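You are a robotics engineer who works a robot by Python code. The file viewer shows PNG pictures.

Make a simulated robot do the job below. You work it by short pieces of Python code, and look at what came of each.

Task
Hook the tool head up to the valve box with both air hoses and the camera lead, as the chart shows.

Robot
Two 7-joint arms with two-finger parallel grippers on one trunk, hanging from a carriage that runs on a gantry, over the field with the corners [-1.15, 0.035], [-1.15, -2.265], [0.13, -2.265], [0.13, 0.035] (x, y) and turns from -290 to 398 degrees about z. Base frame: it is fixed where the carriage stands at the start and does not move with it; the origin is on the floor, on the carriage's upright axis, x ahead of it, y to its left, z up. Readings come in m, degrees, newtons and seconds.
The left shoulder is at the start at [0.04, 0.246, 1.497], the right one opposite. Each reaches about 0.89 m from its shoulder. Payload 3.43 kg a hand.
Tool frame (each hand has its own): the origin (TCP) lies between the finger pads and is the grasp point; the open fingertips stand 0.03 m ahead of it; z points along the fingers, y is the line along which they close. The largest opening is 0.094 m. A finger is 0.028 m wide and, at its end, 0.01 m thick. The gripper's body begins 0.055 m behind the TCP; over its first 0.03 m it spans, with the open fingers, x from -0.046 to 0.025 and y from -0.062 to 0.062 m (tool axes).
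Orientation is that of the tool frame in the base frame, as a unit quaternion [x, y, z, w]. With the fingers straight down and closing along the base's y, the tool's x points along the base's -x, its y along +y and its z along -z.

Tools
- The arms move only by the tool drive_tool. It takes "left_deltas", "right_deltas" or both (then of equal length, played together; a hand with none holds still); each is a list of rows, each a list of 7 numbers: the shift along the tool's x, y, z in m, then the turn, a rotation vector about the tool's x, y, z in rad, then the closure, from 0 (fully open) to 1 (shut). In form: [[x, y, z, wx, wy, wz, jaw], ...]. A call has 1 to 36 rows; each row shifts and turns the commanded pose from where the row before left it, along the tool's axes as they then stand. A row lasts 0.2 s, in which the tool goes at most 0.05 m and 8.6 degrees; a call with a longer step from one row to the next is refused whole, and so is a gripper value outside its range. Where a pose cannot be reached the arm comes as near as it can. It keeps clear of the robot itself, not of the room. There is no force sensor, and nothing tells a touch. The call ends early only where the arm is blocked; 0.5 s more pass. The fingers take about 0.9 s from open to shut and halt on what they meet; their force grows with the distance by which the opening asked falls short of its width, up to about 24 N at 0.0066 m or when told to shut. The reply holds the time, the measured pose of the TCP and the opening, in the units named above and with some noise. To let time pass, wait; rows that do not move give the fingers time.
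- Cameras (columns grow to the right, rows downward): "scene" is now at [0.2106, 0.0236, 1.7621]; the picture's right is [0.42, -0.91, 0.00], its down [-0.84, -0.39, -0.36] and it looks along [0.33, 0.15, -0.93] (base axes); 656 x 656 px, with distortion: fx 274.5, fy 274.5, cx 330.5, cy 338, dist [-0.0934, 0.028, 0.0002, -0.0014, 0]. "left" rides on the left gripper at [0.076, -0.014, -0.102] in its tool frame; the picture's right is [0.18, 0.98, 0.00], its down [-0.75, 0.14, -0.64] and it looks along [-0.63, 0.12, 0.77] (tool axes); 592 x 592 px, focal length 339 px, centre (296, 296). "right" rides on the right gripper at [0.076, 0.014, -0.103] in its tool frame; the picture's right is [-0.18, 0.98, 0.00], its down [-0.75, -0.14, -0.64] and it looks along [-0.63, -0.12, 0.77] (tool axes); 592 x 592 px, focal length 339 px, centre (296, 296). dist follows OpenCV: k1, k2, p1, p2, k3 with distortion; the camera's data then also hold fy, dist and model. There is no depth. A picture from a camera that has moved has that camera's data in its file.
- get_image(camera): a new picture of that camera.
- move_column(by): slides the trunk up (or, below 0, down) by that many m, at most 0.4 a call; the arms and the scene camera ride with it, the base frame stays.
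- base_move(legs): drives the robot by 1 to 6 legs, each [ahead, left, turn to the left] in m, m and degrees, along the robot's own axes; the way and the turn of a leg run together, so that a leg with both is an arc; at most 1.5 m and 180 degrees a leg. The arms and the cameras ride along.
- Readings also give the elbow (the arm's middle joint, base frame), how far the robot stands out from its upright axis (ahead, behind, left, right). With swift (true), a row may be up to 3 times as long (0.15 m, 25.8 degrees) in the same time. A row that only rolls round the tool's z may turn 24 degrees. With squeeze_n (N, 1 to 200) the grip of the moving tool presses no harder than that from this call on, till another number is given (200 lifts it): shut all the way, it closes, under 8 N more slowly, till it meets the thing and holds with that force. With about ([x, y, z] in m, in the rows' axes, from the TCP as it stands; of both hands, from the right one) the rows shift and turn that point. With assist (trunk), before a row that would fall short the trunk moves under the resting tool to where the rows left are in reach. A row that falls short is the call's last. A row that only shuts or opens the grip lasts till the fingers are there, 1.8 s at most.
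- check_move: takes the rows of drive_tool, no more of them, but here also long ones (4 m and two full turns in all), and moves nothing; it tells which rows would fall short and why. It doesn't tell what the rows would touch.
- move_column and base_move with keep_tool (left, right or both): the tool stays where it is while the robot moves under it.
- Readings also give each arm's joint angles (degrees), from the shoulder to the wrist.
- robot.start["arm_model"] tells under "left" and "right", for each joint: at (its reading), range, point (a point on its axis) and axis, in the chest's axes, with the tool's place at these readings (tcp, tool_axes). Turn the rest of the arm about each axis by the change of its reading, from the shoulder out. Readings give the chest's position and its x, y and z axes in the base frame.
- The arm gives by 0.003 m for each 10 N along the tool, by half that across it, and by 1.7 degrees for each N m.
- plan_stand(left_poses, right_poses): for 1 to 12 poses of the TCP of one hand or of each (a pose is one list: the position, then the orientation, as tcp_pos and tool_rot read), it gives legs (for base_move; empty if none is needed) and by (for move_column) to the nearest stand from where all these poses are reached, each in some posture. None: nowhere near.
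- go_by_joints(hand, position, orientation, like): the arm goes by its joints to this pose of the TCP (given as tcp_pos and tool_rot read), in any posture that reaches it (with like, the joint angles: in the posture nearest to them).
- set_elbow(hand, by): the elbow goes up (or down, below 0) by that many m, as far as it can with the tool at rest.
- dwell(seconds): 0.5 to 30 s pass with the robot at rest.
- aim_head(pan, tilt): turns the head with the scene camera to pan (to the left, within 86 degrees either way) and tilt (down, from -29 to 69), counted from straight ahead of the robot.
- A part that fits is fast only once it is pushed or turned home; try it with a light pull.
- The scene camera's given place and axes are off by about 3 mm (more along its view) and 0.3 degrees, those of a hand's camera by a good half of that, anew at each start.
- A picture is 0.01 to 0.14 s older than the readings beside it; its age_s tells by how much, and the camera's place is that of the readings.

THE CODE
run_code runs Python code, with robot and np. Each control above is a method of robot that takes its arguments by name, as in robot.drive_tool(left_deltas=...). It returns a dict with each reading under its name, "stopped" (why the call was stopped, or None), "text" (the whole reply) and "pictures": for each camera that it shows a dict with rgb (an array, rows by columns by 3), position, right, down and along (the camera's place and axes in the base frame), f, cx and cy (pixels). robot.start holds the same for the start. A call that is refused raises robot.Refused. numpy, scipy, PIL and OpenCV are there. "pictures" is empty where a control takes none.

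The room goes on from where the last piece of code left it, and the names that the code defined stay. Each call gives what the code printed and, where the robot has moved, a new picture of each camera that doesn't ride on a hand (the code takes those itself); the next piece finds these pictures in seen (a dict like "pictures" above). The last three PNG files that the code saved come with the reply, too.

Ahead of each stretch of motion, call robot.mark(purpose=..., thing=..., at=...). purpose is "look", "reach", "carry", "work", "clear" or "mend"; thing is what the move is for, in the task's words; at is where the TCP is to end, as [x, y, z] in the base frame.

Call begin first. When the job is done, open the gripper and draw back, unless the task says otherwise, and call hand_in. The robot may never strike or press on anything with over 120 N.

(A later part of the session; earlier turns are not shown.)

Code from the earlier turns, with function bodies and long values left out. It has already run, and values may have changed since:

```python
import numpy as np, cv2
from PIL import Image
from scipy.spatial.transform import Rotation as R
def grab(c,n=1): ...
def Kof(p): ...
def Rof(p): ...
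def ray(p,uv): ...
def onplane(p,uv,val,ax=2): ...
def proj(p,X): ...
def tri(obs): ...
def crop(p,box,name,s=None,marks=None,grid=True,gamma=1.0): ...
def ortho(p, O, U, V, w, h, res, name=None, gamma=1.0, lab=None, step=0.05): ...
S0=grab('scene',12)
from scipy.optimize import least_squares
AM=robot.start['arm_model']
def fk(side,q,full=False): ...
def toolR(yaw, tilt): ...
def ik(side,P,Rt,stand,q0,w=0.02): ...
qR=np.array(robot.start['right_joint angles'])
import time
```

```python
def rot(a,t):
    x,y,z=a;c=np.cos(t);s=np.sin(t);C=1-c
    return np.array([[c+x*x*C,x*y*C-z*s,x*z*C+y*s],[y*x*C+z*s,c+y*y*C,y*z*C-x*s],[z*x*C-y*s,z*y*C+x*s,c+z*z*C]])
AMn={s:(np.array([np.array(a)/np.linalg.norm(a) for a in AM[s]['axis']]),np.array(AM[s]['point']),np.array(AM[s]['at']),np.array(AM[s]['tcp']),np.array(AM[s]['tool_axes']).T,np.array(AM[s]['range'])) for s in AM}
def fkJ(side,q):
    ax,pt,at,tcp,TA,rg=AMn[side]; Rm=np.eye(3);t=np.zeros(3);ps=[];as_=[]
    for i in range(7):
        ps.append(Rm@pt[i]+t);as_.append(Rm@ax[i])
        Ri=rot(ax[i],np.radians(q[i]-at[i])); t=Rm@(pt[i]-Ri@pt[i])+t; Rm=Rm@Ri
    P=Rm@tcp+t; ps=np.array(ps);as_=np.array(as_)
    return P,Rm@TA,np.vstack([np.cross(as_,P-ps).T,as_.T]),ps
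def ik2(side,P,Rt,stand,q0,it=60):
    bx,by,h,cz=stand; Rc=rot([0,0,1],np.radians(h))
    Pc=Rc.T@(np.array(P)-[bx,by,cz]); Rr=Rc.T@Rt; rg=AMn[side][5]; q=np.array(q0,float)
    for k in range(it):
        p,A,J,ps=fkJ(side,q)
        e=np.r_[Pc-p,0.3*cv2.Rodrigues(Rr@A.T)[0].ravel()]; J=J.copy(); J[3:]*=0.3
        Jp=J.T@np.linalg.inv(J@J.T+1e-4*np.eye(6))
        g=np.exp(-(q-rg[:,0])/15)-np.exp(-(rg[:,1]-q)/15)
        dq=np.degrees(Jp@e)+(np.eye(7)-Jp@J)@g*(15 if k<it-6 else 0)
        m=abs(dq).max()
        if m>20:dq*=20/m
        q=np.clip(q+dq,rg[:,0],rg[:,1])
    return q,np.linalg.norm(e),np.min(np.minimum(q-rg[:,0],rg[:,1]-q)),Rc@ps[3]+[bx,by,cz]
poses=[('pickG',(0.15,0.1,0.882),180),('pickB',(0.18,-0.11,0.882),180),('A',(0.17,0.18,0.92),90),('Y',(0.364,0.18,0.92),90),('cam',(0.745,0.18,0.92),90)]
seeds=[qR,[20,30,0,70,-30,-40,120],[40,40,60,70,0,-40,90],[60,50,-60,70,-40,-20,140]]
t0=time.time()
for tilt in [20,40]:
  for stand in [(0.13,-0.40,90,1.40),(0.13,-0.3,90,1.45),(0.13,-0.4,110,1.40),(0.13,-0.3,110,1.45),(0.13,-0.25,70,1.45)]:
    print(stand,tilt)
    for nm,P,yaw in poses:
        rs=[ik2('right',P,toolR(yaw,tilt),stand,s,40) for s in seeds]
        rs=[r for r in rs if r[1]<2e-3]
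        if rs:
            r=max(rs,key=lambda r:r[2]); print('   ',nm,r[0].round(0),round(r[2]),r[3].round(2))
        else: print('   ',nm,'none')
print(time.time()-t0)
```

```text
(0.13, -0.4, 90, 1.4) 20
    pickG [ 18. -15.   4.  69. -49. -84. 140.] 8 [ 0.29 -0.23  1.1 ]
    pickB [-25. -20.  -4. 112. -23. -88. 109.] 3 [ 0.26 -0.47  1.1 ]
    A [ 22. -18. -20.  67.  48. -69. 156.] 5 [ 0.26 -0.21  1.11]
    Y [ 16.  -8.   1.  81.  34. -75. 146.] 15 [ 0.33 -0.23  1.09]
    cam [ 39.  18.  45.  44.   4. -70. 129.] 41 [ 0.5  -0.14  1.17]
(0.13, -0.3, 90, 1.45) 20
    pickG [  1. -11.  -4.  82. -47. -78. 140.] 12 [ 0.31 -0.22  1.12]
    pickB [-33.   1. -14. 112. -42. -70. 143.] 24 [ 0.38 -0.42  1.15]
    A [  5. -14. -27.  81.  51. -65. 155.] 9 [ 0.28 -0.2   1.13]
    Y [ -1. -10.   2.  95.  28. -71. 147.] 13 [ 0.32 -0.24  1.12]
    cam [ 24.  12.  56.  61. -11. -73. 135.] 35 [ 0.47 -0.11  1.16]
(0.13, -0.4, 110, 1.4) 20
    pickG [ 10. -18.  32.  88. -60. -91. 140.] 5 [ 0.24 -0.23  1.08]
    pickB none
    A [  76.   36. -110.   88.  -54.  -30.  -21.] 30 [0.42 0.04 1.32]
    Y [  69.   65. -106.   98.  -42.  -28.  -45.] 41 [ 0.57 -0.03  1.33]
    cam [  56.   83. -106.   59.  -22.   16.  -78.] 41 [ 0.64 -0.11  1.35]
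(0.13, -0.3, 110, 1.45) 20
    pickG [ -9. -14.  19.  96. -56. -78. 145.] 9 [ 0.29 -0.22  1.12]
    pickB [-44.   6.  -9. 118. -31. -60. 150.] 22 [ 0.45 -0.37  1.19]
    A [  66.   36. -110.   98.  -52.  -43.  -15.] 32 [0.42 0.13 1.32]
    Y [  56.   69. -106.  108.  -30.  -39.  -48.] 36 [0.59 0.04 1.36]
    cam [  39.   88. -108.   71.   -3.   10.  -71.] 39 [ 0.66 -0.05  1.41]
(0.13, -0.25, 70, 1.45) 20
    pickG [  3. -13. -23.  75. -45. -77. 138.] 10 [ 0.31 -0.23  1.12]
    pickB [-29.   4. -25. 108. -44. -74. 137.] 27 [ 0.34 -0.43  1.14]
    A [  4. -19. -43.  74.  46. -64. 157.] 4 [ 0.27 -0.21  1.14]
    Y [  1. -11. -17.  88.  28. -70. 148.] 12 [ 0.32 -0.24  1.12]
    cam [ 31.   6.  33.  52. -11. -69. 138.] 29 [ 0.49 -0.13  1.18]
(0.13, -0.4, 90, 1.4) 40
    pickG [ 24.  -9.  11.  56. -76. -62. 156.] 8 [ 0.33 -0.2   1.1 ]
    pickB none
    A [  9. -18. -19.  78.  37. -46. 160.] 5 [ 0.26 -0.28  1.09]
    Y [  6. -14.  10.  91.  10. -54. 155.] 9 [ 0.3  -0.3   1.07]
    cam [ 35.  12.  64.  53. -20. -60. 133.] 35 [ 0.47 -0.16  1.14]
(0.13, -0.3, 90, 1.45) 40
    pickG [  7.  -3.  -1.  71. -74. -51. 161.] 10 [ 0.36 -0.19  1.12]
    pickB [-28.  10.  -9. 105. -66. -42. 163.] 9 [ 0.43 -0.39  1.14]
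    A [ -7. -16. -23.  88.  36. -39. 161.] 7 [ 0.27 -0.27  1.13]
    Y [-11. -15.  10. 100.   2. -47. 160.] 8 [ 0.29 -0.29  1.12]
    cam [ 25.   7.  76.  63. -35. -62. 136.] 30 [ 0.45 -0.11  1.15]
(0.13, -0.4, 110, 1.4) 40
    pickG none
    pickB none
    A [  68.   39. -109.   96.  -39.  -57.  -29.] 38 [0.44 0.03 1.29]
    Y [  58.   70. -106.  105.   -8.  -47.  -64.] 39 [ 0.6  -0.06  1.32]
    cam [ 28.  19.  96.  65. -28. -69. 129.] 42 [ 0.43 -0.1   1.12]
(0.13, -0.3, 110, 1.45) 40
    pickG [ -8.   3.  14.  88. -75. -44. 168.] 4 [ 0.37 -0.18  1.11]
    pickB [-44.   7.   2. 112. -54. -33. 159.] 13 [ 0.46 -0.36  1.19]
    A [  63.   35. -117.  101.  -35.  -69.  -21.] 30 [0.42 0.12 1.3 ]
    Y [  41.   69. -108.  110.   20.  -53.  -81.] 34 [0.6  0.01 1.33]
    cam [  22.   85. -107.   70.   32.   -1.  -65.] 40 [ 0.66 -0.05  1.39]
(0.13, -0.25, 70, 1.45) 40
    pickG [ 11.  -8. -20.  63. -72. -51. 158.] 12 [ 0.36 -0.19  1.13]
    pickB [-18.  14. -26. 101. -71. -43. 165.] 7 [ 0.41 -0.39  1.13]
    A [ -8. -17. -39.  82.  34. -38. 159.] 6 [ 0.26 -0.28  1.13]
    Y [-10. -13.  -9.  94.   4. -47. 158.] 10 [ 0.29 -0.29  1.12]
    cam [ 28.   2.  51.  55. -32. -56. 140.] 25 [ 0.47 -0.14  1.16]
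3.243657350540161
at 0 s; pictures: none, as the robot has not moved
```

```python
t0=time.time()
res=[]
qA=[68,39,-109,96,-39,-57,-29]
for tilt in [45]:
  for h in [45,70,90,110,130]:
    for by in [-0.45,-0.35,-0.25,-0.15]:
      for cz in [1.3,1.4,1.5]:
        stand=(0.13,by,h,cz); Q={}
        q=np.array(qA,float)
        for nm,P,yaw in [poses[3],poses[2]]:
            q,e,mg,el=ik2('right',P,toolR(yaw,tilt),stand,q,30); Q[nm]=(q,e,mg,el)
        Q['cam']=ik2('right',poses[4][1],toolR(90,tilt),stand,Q['Y'][0],30)
        q=Q['Y'][0]
        q=ik2('right',(0.25,0.1,0.95),toolR(135,tilt),stand,q,20)[0]
        for nm,P,yaw in poses[:2]:
            q,e,mg,el=ik2('right',P,toolR(yaw,tilt),stand,q,30); Q[nm]=(q,e,mg,el)
        sc=min((v[2] if v[1]<2e-3 else -v[1]*100) for v in Q.values())
        res.append((sc,stand,tilt,Q))
res.sort(key=lambda r:-r[0])
for sc,stand,tilt,Q in res[:8]:
    print(round(sc,1),stand,tilt)
    for k,v in Q.items(): print('    ',k,v[0].round(0),round(v[1],3),round(v[2]),v[3].round(2))
print(time.time()-t0)
```

```text
33.0 (0.13, -0.45, 90, 1.4) 45
     Y [  65.   39. -105.   81.  -12.  -38.  -70.] 0.0 42 [ 0.57 -0.16  1.27]
     A [ 58.  16. -94.  69. -19. -51. -70.] 0.0 39 [ 0.44 -0.13  1.22]
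     cam [  58.   53. -100.   39.   -5.   14.  -85.] 0.0 37 [ 0.63 -0.22  1.27]
     pickG [  66.   17. -111.   55.  -21.   29. -131.] 0.0 36 [ 0.45 -0.11  1.25]
     pickB [  55.   43. -107.  101.  -18.   -0. -139.] 0.0 33 [ 0.58 -0.2   1.24]
31.0 (0.13, -0.45, 110, 1.4) 45
     Y [  58.   66. -106.   97.   -3.  -44.  -68.] 0.0 41 [ 0.58 -0.1   1.31]
     A [ 54.  42. -92.  89. -20. -60. -60.] 0.0 55 [ 0.46 -0.05  1.24]
     cam [  37.   80. -101.   56.   16.    9.  -67.] 0.0 46 [ 0.64 -0.17  1.32]
     pickG [  59.   48. -104.   79.  -16.   17. -130.] 0.0 42 [ 0.49 -0.05  1.27]
     pickB [  41.   64. -103.  112.   -4.   -6. -141.] 0.0 31 [ 0.58 -0.12  1.26]
27.3 (0.13, -0.45, 90, 1.3) 45
     Y [  75.   45. -102.   94.  -28.  -41.  -61.] 0.0 45 [ 0.6  -0.16  1.23]
     A [ 68.  19. -90.  82. -42. -55. -53.] 0.0 42 [ 0.46 -0.1   1.17]
     cam [ 70.  66. -99.  60. -17.   7. -88.] 0.0 48 [ 0.67 -0.26  1.24]
     pickG [  75.   26. -107.   74.  -29.   23. -127.] 0.0 40 [ 0.5  -0.11  1.21]
     pickB [  63.   50. -103.  117.  -27.   -4. -130.] 0.0 27 [ 0.62 -0.2   1.18]
26.0 (0.13, -0.35, 90, 1.4) 45
     Y [  61.   49. -108.  100.   -2.  -49.  -76.] 0.0 39 [ 0.61 -0.1   1.27]
     A [ 53.  24. -96.  90. -12. -66. -73.] 0.0 47 [ 0.48 -0.06  1.2 ]
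     cam [  53.   71. -101.   67.    2.    4.  -86.] 0.0 46 [ 0.69 -0.2   1.31]
     pickG [  62.   30. -108.   81.  -21.   12. -133.] 0.0 39 [ 0.52 -0.04  1.25]
     pickB [  46.   49. -109.  113.  -13.  -11. -146.] 0.0 26 [ 0.61 -0.14  1.22]
26.0 (0.13, -0.45, 130, 1.4) 45
     Y [  44.   88. -109.  107.   15.  -45.  -64.] 0.0 37 [ 0.54 -0.03  1.36]
     A [ 45.  66. -91. 104. -15. -64. -49.] 0.0 40 [0.45 0.02 1.28]
     cam [  -7.   81. -106.   46.   50.   -9.  -28.] 0.0 34 [ 0.56 -0.06  1.32]
     pickG [  40.   74.  -94.   93.   -2.   13. -128.] 0.0 44 [0.48 0.   1.3 ]
     pickB [  19.   77.  -98.  118.   20.   -6. -143.] 0.0 26 [ 0.52 -0.03  1.3 ]
25.5 (0.13, -0.35, 70, 1.3) 45
     Y [  74.   29. -103.   97.  -29.  -44.  -66.] 0.0 44 [ 0.61 -0.16  1.21]
     A [ 62.   4. -91.  85. -39. -61. -64.] 0.0 27 [ 0.47 -0.11  1.14]
     cam [  74.   50. -100.   63.  -20.    5.  -94.] 0.0 47 [ 0.68 -0.26  1.23]
     pickG [  74.    9. -109.   77.  -32.   20. -129.] 0.0 32 [ 0.51 -0.1   1.2 ]
     pickB [  63.   35. -107.  118.  -33.   -7. -133.] 0.0 26 [ 0.62 -0.21  1.16]
25.0 (0.13, -0.35, 70, 1.4) 45
     Y [  64.   25. -107.   84.  -11.  -41.  -78.] 0.0 40 [ 0.58 -0.17  1.25]
     A [ 53.   2. -98.  73. -13. -55. -84.] 0.0 25 [ 0.45 -0.14  1.19]
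     cam [  63.   39. -101.   44.  -10.   12.  -95.] 0.0 42 [ 0.64 -0.23  1.27]
     pickG [  65.    2. -114.   59.  -27.   25. -137.] 0.0 25 [ 0.46 -0.11  1.24]
     pickB [  55.   30. -112.  103.  -24.   -3. -144.] 0.0 28 [ 0.59 -0.21  1.21]
23.1 (0.13, -0.35, 90, 1.5) 45
     Y [  50.   40. -110.   82.   10.  -42.  -81.] 0.0 37 [ 0.57 -0.1   1.31]
     A [  44.   16. -100.   71.    7.  -55.  -86.] 0.0 39 [ 0.44 -0.08  1.26]
     cam [ 41.  53. -99.  39.  12.  13. -82.] 0.0 37 [ 0.63 -0.16  1.32]
     pickG [  53.   19. -113.   58.  -13.   21. -137.] 0.0 34 [ 0.46 -0.05  1.29]
     pickB [  41.   38. -114.   93.   -3.   -2. -149.] 0.0 23 [ 0.56 -0.13  1.28]
8.392420768737793
at 0 s; pictures: none, as the robot has not moved
```

```python
def evalstand(stand,tilt,verbose=False):
    Q={};q=np.array(qA,float)
    for nm,P,yaw in [poses[3],poses[2]]:
        q,e,mg,el=ik2('right',P,toolR(yaw,tilt),stand,q,30); Q[nm]=(q,e,mg,el)
    Q['cam']=ik2('right',(0.75,0.2,0.92),toolR(90,tilt),stand,Q['Y'][0],30)
    q=ik2('right',(0.25,0.1,0.95),toolR(135,tilt),stand,Q['Y'][0],20)[0]
    for nm,P,yaw in poses[:2]+[('hovB',(0.23,-0.11,0.97),180)]:
        q,e,mg,el=ik2('right',P,toolR(yaw,tilt),stand,q,30); Q[nm]=(q,e,mg,el)
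    sc=min((v[2] if v[1]<2e-3 else -v[1]*100) for v in Q.values())
    if verbose:
        for k,v in Q.items(): print('    ',k,v[0].round(0),round(v[1],3),round(v[2]),v[3].round(2))
    return sc
for cz in [1.497,1.42]:
  for h in [90,100,110]:
    print(cz,h,[round(evalstand((0.125,by,h,cz),45)) for by in [-0.45,-0.4,-0.35,-0.3]])
evalstand((0.125,-0.42,100,1.42),45,True)
for y in [0.36,0.38,0.40,0.42]:
    print(y,[onplane(S0,uv,y,1).round(3) for uv in [(179,326),(288,181),(300,259),(233,369)]])
```

```text
1.497 90 [-5, -2, 22, 17]
1.497 100 [-4, 8, 20, 15]
1.497 110 [-2, 22, 18, 12]
1.42 90 [-1, 24, 18, 13]
1.42 100 [25, 19, 14, 10]
1.42 110 [20, 15, 11, 9]
     Y [  59.   54. -107.   92.   -2.  -44.  -72.] 0.0 40 [ 0.58 -0.11  1.3 ]
     A [ 53.  30. -94.  83. -13. -59. -68.] 0.0 53 [ 0.46 -0.07  1.23]
     cam [ 46.  66. -99.  45.   7.  13. -77.] 0.0 43 [ 0.63 -0.17  1.3 ]
     pickG [  60.   35. -107.   72.  -17.   19. -132.] 0.0 40 [ 0.49 -0.06  1.27]
     pickB [  45.   54. -106.  107.   -8.   -5. -143.] 0.0 29 [ 0.59 -0.14  1.25]
     hovB [  47.   70.  -99.  123.  -18.   -4. -142.] 0.0 21 [ 0.65 -0.18  1.32]
0.36 [array([0.273, 0.36 , 1.312]), array([0.692, 0.36 , 1.307]), array([0.689, 0.36 , 1.009]), array([0.272, 0.36 , 1.007])]
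0.38 [array([0.276, 0.38 , 1.285]), array([0.72, 0.38, 1.28]), array([0.718, 0.38 , 0.965]), array([0.276, 0.38 , 0.962])]
0.4 [array([0.28 , 0.4  , 1.258]), array([0.749, 0.4  , 1.253]), array([0.746, 0.4  , 0.92 ]), array([0.28 , 0.4  , 0.917])]
0.42 [array([0.284, 0.42 , 1.231]), array([0.777, 0.42 , 1.226]), array([0.775, 0.42 , 0.875]), array([0.283, 0.42 , 0.873])]
at 0 s; pictures: none, as the robot has not moved
```

```python
from scipy.spatial.transform import Slerp
from scipy.interpolate import PchipInterpolator, CubicSpline
def read(n=1,side='right'):
    rs=[robot.get_image(camera='right') for i in range(n)]
    P=np.mean([r[side+'_tcp_pos'] for r in rs],0); Rm=R.from_quat([r[side+'_tool_rot'] for r in rs]).mean().as_matrix()
    return P,Rm,rs[-1]
def path_rows(P0,R0_,wps,jaw,v=0.04,w=7.0,minrows=1,ease=True):
    # wps: list of (P,R); smooth path through them; jaw scalar or (start,end) or function of s
    Ps=np.array([P0]+[np.array(p,float) for p,_ in wps]); Rs=R.from_matrix([R0_]+[r for _,r in wps])
    c=[max(np.linalg.norm(Ps[i+1]-Ps[i])/v,np.degrees((Rs[i].inv()*Rs[i+1]).magnitude())/w,1e-3) for i in range(len(wps))]
    T=np.r_[0,np.cumsum(c)]
    fp=PchipInterpolator(T,Ps) if len(wps)>1 else (lambda t:Ps[0]+(Ps[1]-Ps[0])*t/T[-1]); fr=Slerp(T,Rs)
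    n=max(minrows,int(np.ceil(T[-1]+(1.5 if ease and T[-1]>2 else 0))))
    while True:
        wts=np.ones(n)
        if ease and n>=4: wts[0]=.5;wts[-1]=.3;wts[-2]=.7
        ts=np.clip(np.cumsum(wts)/wts.sum()*T[-1],0,T[-1])
        rows=[];p=Ps[0];r=Rs[0];ok=True
        for i,t in enumerate(ts):
            p2=fp(t);r2=fr([t])[0]
            d=r.inv().apply(p2-p);rv=(r.inv()*r2).as_rotvec()
            if np.linalg.norm(d)>0.049 or np.degrees(np.linalg.norm(rv))>8.5: ok=False;break
            s=(i+1)/n
            j=jaw(s) if callable(jaw) else jaw
            rows.append([*map(float,d),*map(float,rv),float(j)]);p=p2;r=r2
        if ok: return rows
        n+=1
def show(r):
    print({k:r[k] for k in ['stopped','clock','right_tcp_pos','right_tool_rot','right_gripper_width','right_joint angles','right_elbow','left_tcp_pos','robot x, y, heading','chest position'] if k in r})
r=robot.get_image(camera='right'); print(r.keys())
PL=np.array(robot.start['left_tcp_pos']); RL=R.from_quat(robot.start['left_tool_rot']).as_matrix()
rows=path_rows(PL,RL,[((0.40,0.225,1.17),RL)],0)
print(robot.check_move(left_deltas=rows)['text'])
```

```text
dict_keys(['stopped', 'text', 'taken', 'pictures'])
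left hand would fall short: row 2, 3, 4, 5, 6, 7 (row 2: the arm would meet the robot's body; short by 0.012 m and 0.0 degrees; another posture of the arm reaches the last pose; with assist the robot looks for a place from which the rows are in reach)
at 0 s; pictures: scene
```

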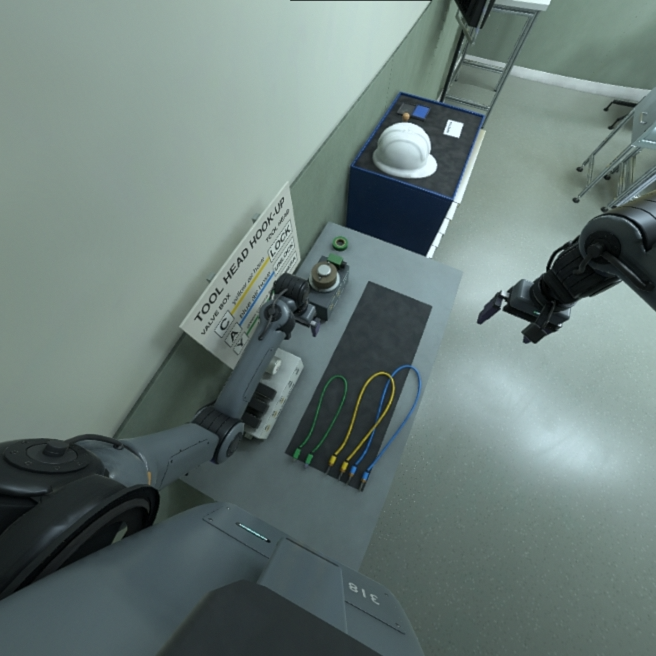

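```python
RL2=R.from_euler('y',-40,degrees=True).as_matrix()@RL
print(RL2.round(2))
for tgt in [(0.50,0.20,1.17),(0.48,0.22,1.16),(0.47,0.24,1.17)]:
    rows=path_rows(PL,RL,[(tgt,RL2)],0)
    print(tgt,len(rows),robot.check_move(left_deltas=rows)['text'])
th=np.radians(100); end=np.array([0.12,-0.45])
V=np.array([[np.sin(th),-(1-np.cos(th))],[1-np.cos(th),np.sin(th)]])/th
leg=np.linalg.solve(V,end); print(leg)
Rz=lambda t:np.array([[np.cos(t),-np.sin(t)],[np.sin(t),np.cos(t)]])
C=np.linalg.solve(np.eye(2)-Rz(th),end);print(C)
for t in np.linspace(0,th,6):
    print(round(np.degrees(t)),[(C+Rz(t)@(np.array(p)-C)).round(2) for p in [(0,0),(0.52,0.28),(0.60,-0.16)]])
print(robot.plan_stand(right_poses=[[0.745,0.18,0.92,*R.from_matrix(toolR(90,45)).as_quat()],[0.17,0.18,0.92,*R.from_matrix(toolR(90,45)).as_quat()],[0.18,-0.11,0.885,*R.from_matrix(toolR(180,45)).as_quat()],[0.15,0.11,0.885,*R.from_matrix(toolR(180,45)).as_quat()]])['text'])
```

```text
[[-0.77 -0.    0.64]
 [-0.    1.    0.  ]
 [-0.64 -0.   -0.77]]
(0.5, 0.2, 1.17) 8 every row is in reach
(0.48, 0.22, 1.16) 8 every row is in reach
(0.47, 0.24, 1.17) 8 every row is in reach
[-0.30482877 -0.43423341]
[ 0.24879742 -0.17465402]
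0 [array([0., 0.]), array([0.52, 0.28]), array([ 0.6 , -0.16])]
20 [array([-0.04, -0.1 ]), array([0.35, 0.35]), array([ 0.57, -0.04])]
40 [array([-0.05, -0.2 ]), array([0.16, 0.35]), array([0.51, 0.06])]
60 [array([-0.03, -0.3 ]), array([-0.01,  0.29]), array([0.41, 0.14])]
80 [array([ 0.03, -0.39]), array([-0.15,  0.17]), array([0.3 , 0.17])]
100 [array([ 0.12, -0.45]), array([-0.25,  0.01]), array([0.17, 0.17])]
legs: [[0.075, 0.0347, 0.0], [0.0, 0.0, 60.0]]
by: -0.1
at 0 s; pictures: scene
```

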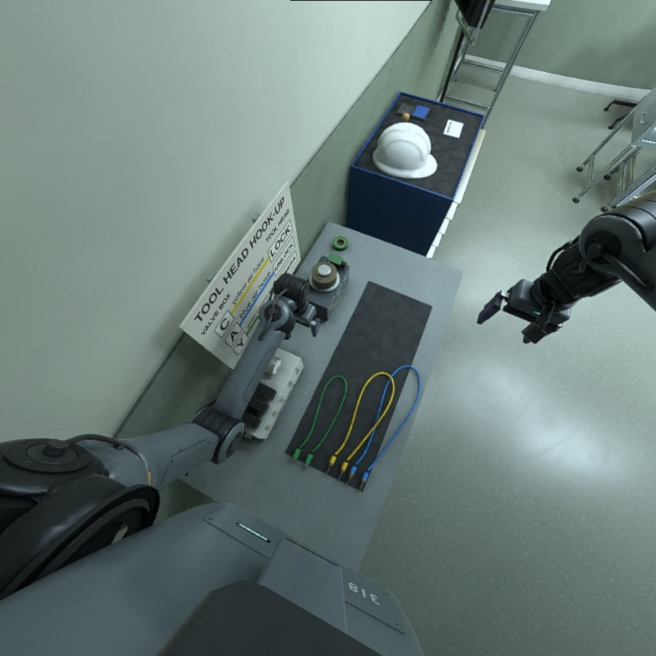

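```python
robot.mark(purpose='clear',thing='idle left hand, away from the valve box',at=[0.48,0.23,1.16])
r=robot.drive_tool(left_deltas=path_rows(PL,RL,[((0.48,0.23,1.16),RL2)],0)); show(r); print(r['pictures'].keys())
S1=grab('scene',8)
robot.mark(purpose='reach',thing='camera lead (stand in front of the bench)',at=[0.235,0.158,1.185])
r=robot.base_move(legs=[[0.12,-0.45,0],[0,0,100]]); show(r); print(r['text'])
```

```text
{'stopped': None, 'clock': 2.1, 'right_tcp_pos': [0.5789, -0.2187, 1.2626], 'right_tool_rot': [0.0, 1.0, 0.0, 0.0], 'right_gripper_width': 0.094, 'right_joint angles': [101.9, 29.1, -105.0, 76.1, -83.6, 12.3, 136.4], 'right_elbow': [0.3472, -0.3868, 1.5538], 'left_tcp_pos': [0.479, 0.2283, 1.16], 'robot x, y, heading': [0.0008, -0.0016, 0.1], 'chest position': [0.0008, 0.0006, 1.4973]}
dict_keys([])
{'stopped': None, 'clock': 9.1, 'right_tcp_pos': [0.2401, 0.1559, 1.2628], 'right_tool_rot': [0.763, -0.646, 0.0, 0.0], 'right_gripper_width': 0.094, 'right_joint angles': [101.9, 29.1, -105.0, 76.1, -83.7, 12.3, 136.4], 'right_elbow': [0.4428, -0.045, 1.555], 'left_tcp_pos': [-0.1834, -0.0169, 1.1608], 'robot x, y, heading': [0.1206, -0.4524, 99.5], 'chest position': [0.1216, -0.4511, 1.4974]}
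clock: 9.1
left_tcp_pos: [-0.1834, -0.0169, 1.1608]
left_tool_rot: [0.718, -0.607, -0.26, -0.219]
left_gripper_width: 0.0941
left_joint angles: [-6.8, 5.9, -6.3, 126.7, 3.1, -79.8, 5.6]
left_elbow: [-0.1595, -0.4672, 1.1569]
right_tcp_pos: [0.2401, 0.1559, 1.2628]
right_tool_rot: [0.763, -0.646, 0.0, 0.0]
right_gripper_width: 0.094
right_joint angles: [101.9, 29.1, -105.0, 76.1, -83.7, 12.3, 136.4]
right_elbow: [0.4428, -0.045, 1.555]
trunk travel left (down, up): [-0.65, 0.131]
robot x, y, heading: [0.1206, -0.4524, 99.5]
stands out: [0.633, 0.094, 0.334, 0.464]
chest position: [0.1216, -0.4511, 1.4974]
chest axes: [[-0.1658, 0.9862, 0.0], [-0.9862, -0.1658, -0.0001], [-0.0001, 0.0, 1.0]]
head pan, tilt: [25.1, 68.8]
at 9 s; pictures: scene
```

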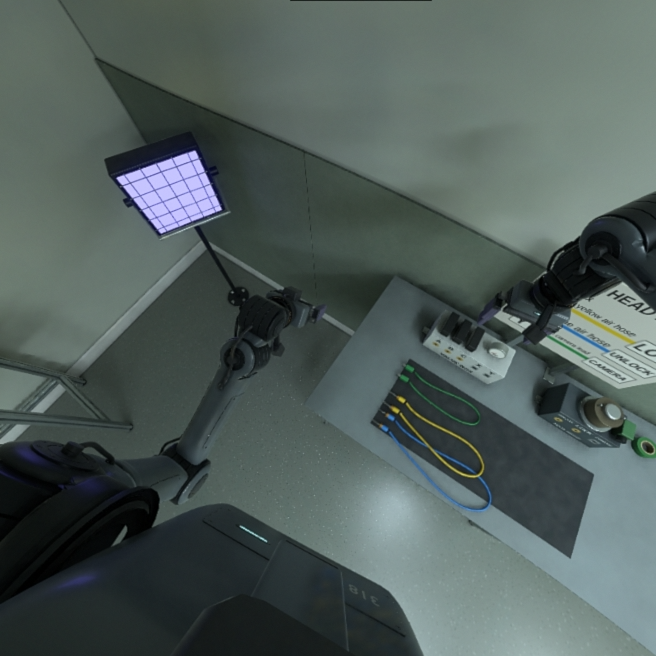

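```python
S2=grab('scene',6); R2=grab('right',3)
r=robot.move_column(by=-0.08); show(r)
robot.mark(purpose='look',thing='valve box and tool head ports',at=r['right_tcp_pos'])
r=robot.aim_head(pan=-38,tilt=56); show(r); last=r
S3=grab('scene',10); R3=grab('right',3)
print({k:v for k,v in S3.items() if k!='rgb'})
_=ortho(S3,(0.1,0.215,1.0),(1,0,0),(0,0,-1),0.72,0.18,0.0005,'a.png',gamma=.8,step=0.05)
crop(R3,(0,0,592,400),'b.png')
```

```text
{'stopped': None, 'clock': 10.7, 'right_tcp_pos': [0.2416, 0.1561, 1.1831], 'right_tool_rot': [0.763, -0.646, 0.0, 0.0], 'right_gripper_width': 0.094, 'right_joint angles': [101.8, 29.2, -105.1, 76.2, -83.5, 12.2, 136.5], 'right_elbow': [0.4447, -0.0464, 1.475], 'left_tcp_pos': [-0.1832, -0.0171, 1.0817], 'robot x, y, heading': [0.1206, -0.4524, 99.6], 'chest position': [0.1213, -0.4509, 1.4188]}
{'stopped': None, 'clock': 12.4, 'right_tcp_pos': [0.2415, 0.1563, 1.1826], 'right_tool_rot': [0.763, -0.646, 0.0, 0.0], 'right_gripper_width': 0.094, 'right_joint angles': [101.8, 29.1, -105.1, 76.1, -83.4, 12.2, 136.4], 'right_elbow': [0.4427, -0.0473, 1.4754], 'left_tcp_pos': [-0.183, -0.0169, 1.0816], 'robot x, y, heading': [0.1206, -0.4524, 99.6], 'chest position': [0.1213, -0.4509, 1.4187]}
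{'position': array([ 0.1288, -0.2306,  1.6987]), 'right': array([ 0.8795, -0.476 ,  0.    ]), 'down': array([-0.3943, -0.7284, -0.5603]), 'along': array([ 0.2667,  0.4928, -0.8283]), 'f': 274.5, 'cx': 330.5, 'cy': 338.0, 'fy': 274.5, 'dist': array([-0.0934,  0.028 ,  0.0002, -0.0014,  0.    ]), 'model': 'radial', 'age_s': 0.04}
at 12 s; pictures: scene, a.png, b.png
```

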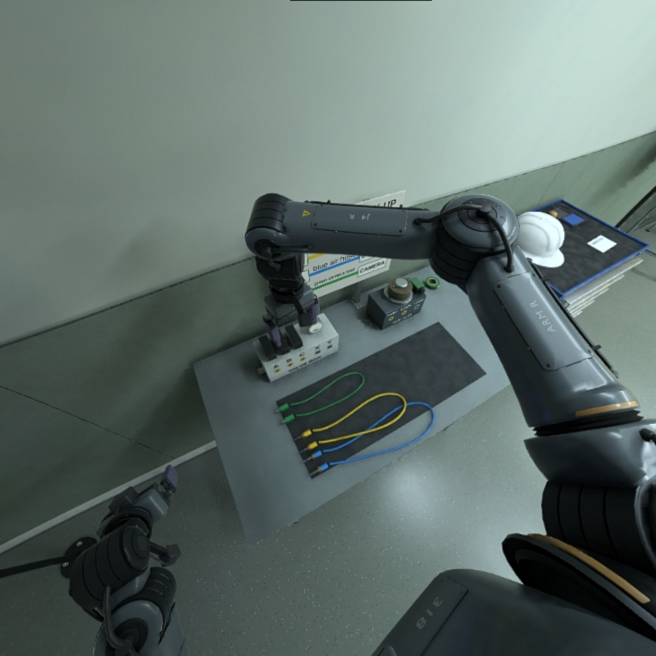

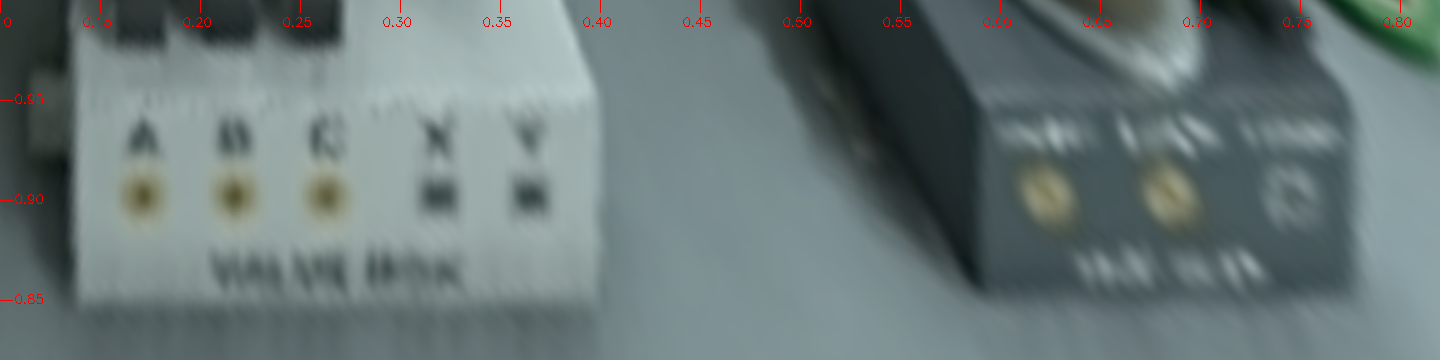

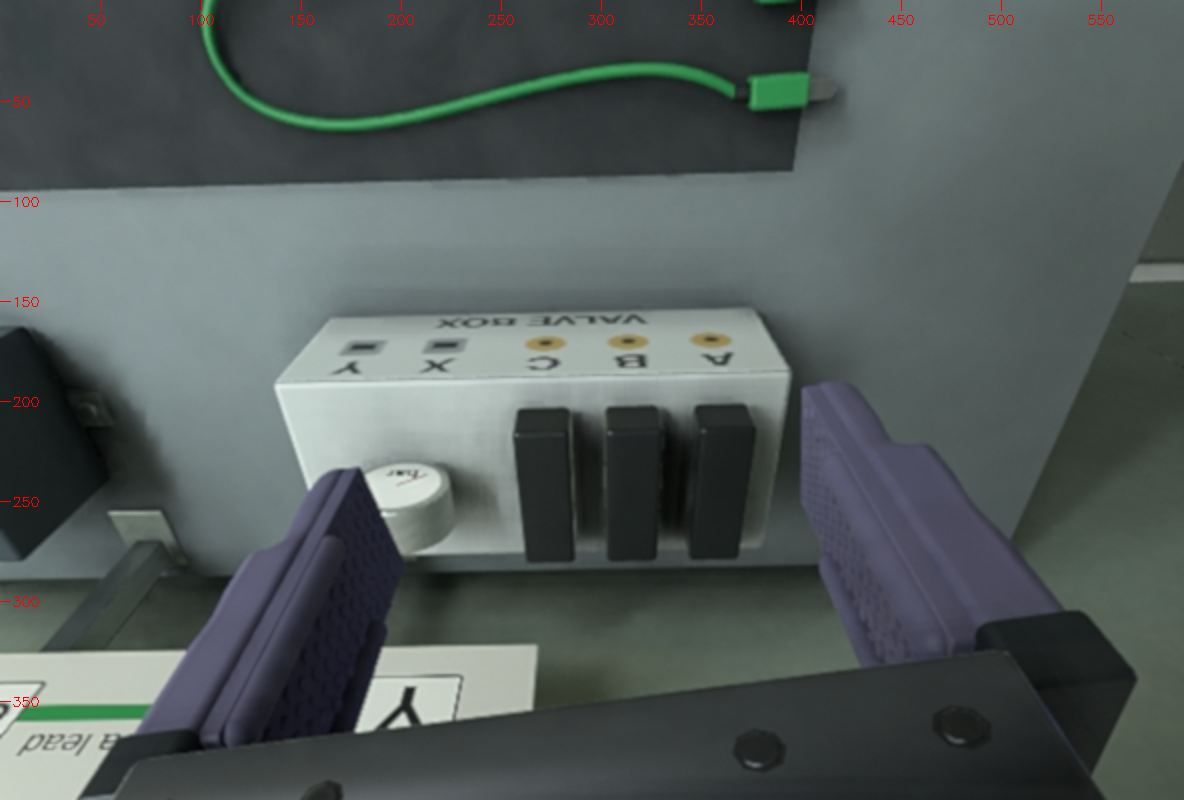

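```python
R3=grab('right',10)
crop(R3,(160,145,300,200),'a.png'); crop(R3,(355,0,435,65),'b.png',gamma=.8); crop(R2,(330,0,450,130),'c.png',gamma=.8)
print(R2['position'],R3['position'])
```

```text
[0.239  0.0779 1.3667] [0.2392 0.0792 1.2877]
at 12 s; pictures: a.png, b.png, c.png
```

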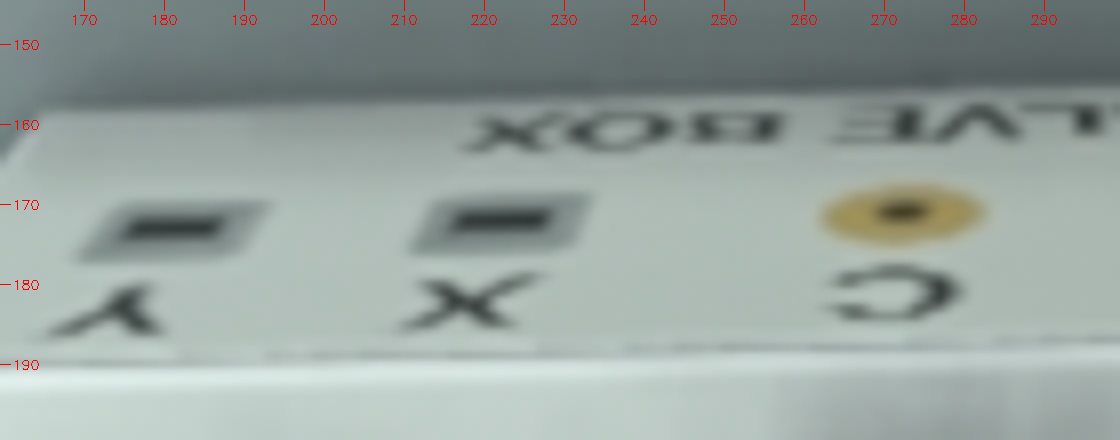

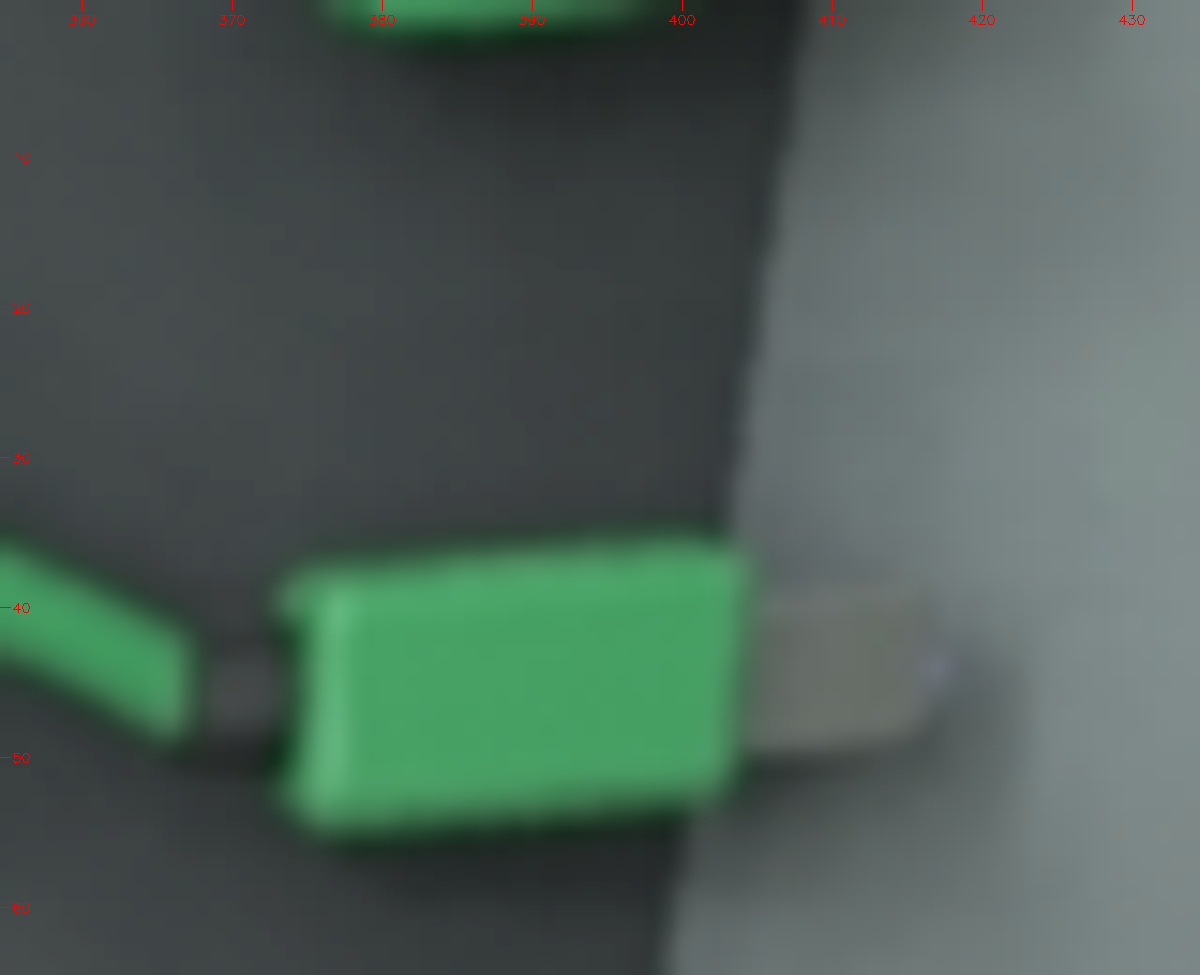

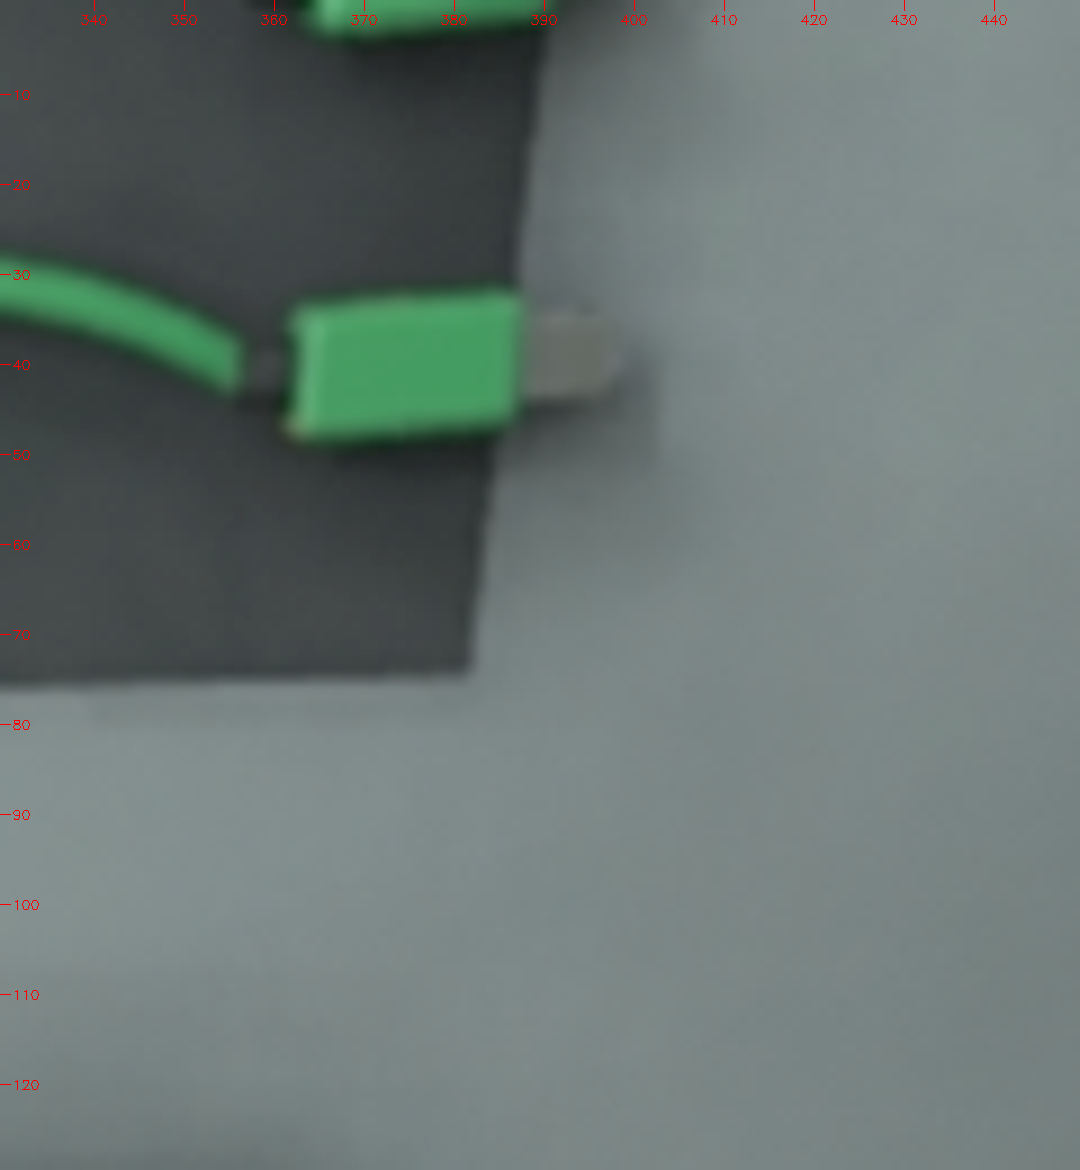

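```python
def standof(r): 
    c=r['chest position']; a=r['chest axes'][0]; return (c[0],c[1],np.degrees(np.arctan2(a[1],a[0])),c[2])
ST=standof(last); print(ST)
def fkw(q,st=None):
    bx,by,h,cz=st or ST; Rc=rot([0,0,1],np.radians(h)); P,A,J,ps=fkJ('right',q)
    return Rc@P+[bx,by,cz],Rc@A,ps@Rc.T+[bx,by,cz]
q0=np.array(last['right_joint angles']); print(fkw(q0)[0],last['right_tcp_pos'])
TILT=45
Ph=np.array([0.205,0.085,0.99])
q1,e,mg,el=ik2('right',Ph,toolR(180,TILT),ST,[60,35,-107,72,-17,19,-132]);print(q1.round(1),e,mg)
for s in np.linspace(0,1,9):
    P,A,ps=fkw(q0+(q1-q0)*s); print(P.round(3),'cam',(P+A@[0.076,0.014,-0.103]).round(3),'z',A[:,2].round(2))
for uvs in [((272.3,171.0),)]:
    print(onplane(R3,uvs[0],0.215,1))
print(onplane(R3,(390,45),0.862),onplane(R2,(375,40),0.862))
```

```text
(0.1213, -0.4509, np.float64(99.5612264918692), 1.4187)
[0.24021556 0.15648137 1.18306312] [0.2415, 0.1563, 1.1826]
[  69.    49.8 -101.3   87.6  -29.4   19.4 -132.2] 2.482534153247273e-16 39.81065882406966
[0.24  0.156 1.183] cam [0.239 0.079 1.286] z [-0.  0. -1.]
[0.23  0.152 1.147] cam [0.283 0.089 1.246] z [-0.11 -0.02 -0.99]
[0.222 0.146 1.115] cam [0.312 0.118 1.202] z [-0.21 -0.04 -0.98]
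[0.214 0.138 1.085] cam [0.318 0.155 1.159] z [-0.31 -0.05 -0.95]
[0.208 0.128 1.06 ] cam [0.302 0.185 1.128] z [-0.4  -0.06 -0.91]
[0.204 0.118 1.038] cam [0.272 0.198 1.113] z [-0.49 -0.06 -0.87]
[0.202 0.107 1.019] cam [0.242 0.187 1.112] z [-0.57 -0.05 -0.82]
[0.202 0.096 1.003] cam [0.224 0.151 1.117] z [-0.64 -0.03 -0.76]
[0.205 0.085 0.99 ] cam [0.224 0.099 1.117] z [-0.71 -0.   -0.71]
[0.26916663 0.215      0.90567178]
[0.14544719 0.10609718 0.862     ] [0.14569122 0.10452849 0.862     ]
at 12 s; pictures: none, as the robot has not moved
```

```python
robot.mark(purpose='reach',thing='green camera lead, plug for the tool head',at=[0.145,0.106,0.885])
r=robot.go_by_joints(hand='right',position=list(map(float,Ph)),orientation=list(map(float,R.from_matrix(toolR(180,TILT)).as_quat())),like=list(map(float,q1))); show(r); last=r
ps=[robot.get_image(camera='right')['pictures']['right'] for i in range(6)]
print(np.array([p['position'] for p in ps])); print(np.array([p['along'] for p in ps]))
R4=grab('right',8); crop(R4,(0,0,592,420),'a.png',gamma=.85)
```

```text
{'stopped': None, 'clock': 18.3, 'right_tcp_pos': [0.2053, 0.0846, 0.9887], 'right_tool_rot': [0.001, 0.924, -0.001, -0.381], 'right_gripper_width': 0.094, 'right_joint angles': [69.1, 49.8, -101.3, 87.6, -29.6, 19.4, -132.1], 'right_elbow': [0.5557, -0.1094, 1.3251], 'left_tcp_pos': [-0.183, -0.017, 1.0815], 'robot x, y, heading': [0.1206, -0.4524, 99.6], 'chest position': [0.1213, -0.4506, 1.4194]}
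[[0.2238 0.0989 1.1171]
 [0.2238 0.0989 1.1171]
 [0.2238 0.0989 1.1171]
 [0.2238 0.0989 1.1171]
 [0.2238 0.0989 1.1171]
 [0.2238 0.0989 1.1171]]
[[-0.0914 -0.1201 -0.9885]
 [-0.0914 -0.1201 -0.9885]
 [-0.0914 -0.1201 -0.9885]
 [-0.0914 -0.1201 -0.9885]
 [-0.0914 -0.1201 -0.9885]
 [-0.0914 -0.1201 -0.9885]]
at 18 s; pictures: scene, a.png
```

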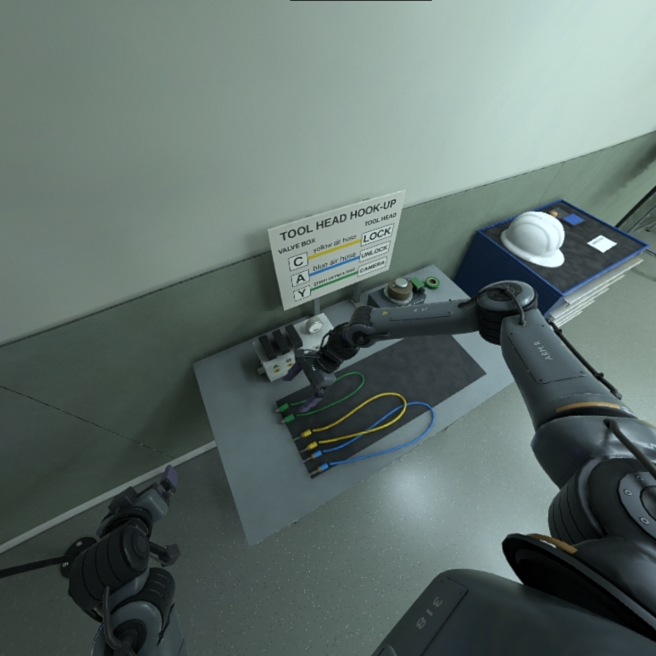

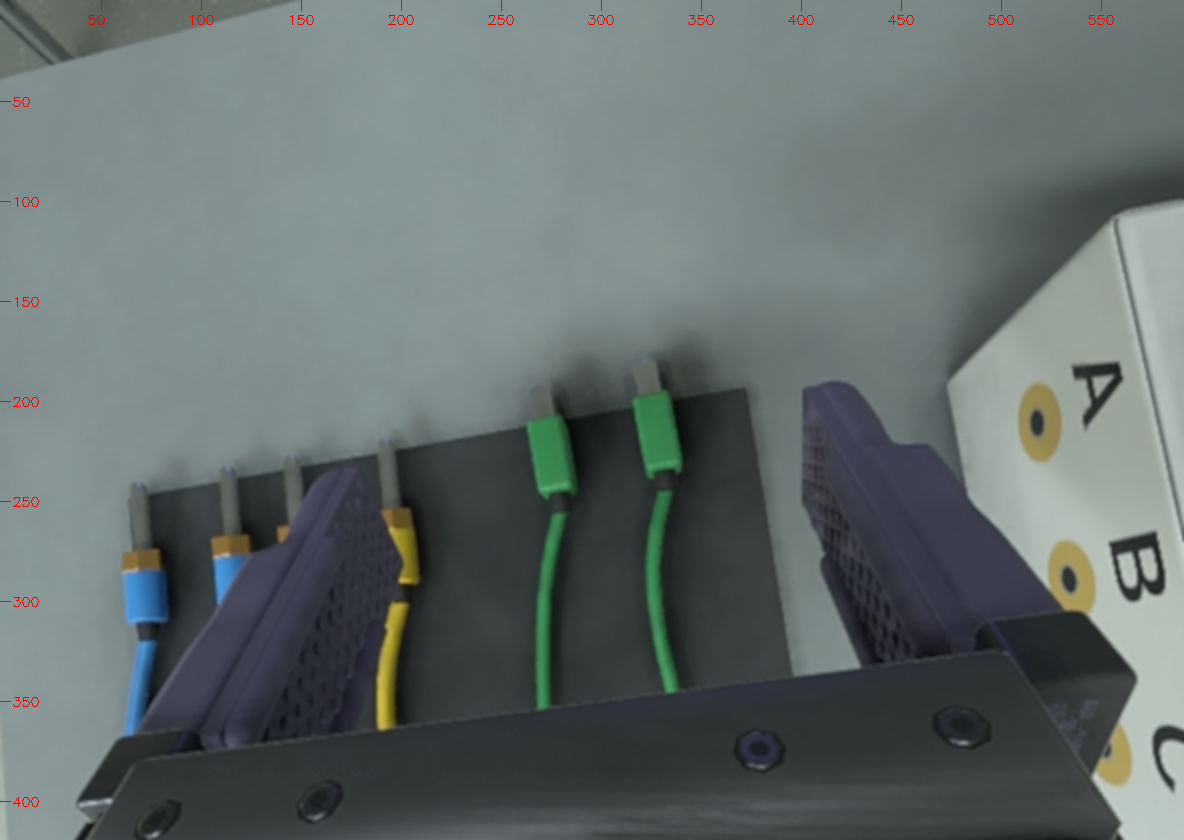

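```python
crop(R4,(250,165,385,275),'a.png',gamma=.7); crop(R4,(55,205,225,335),'b.png',gamma=.7); crop(R4,(480,170,592,400),'c.png',gamma=1)
```

```text
at 18 s; pictures: a.png, b.png, c.png
```

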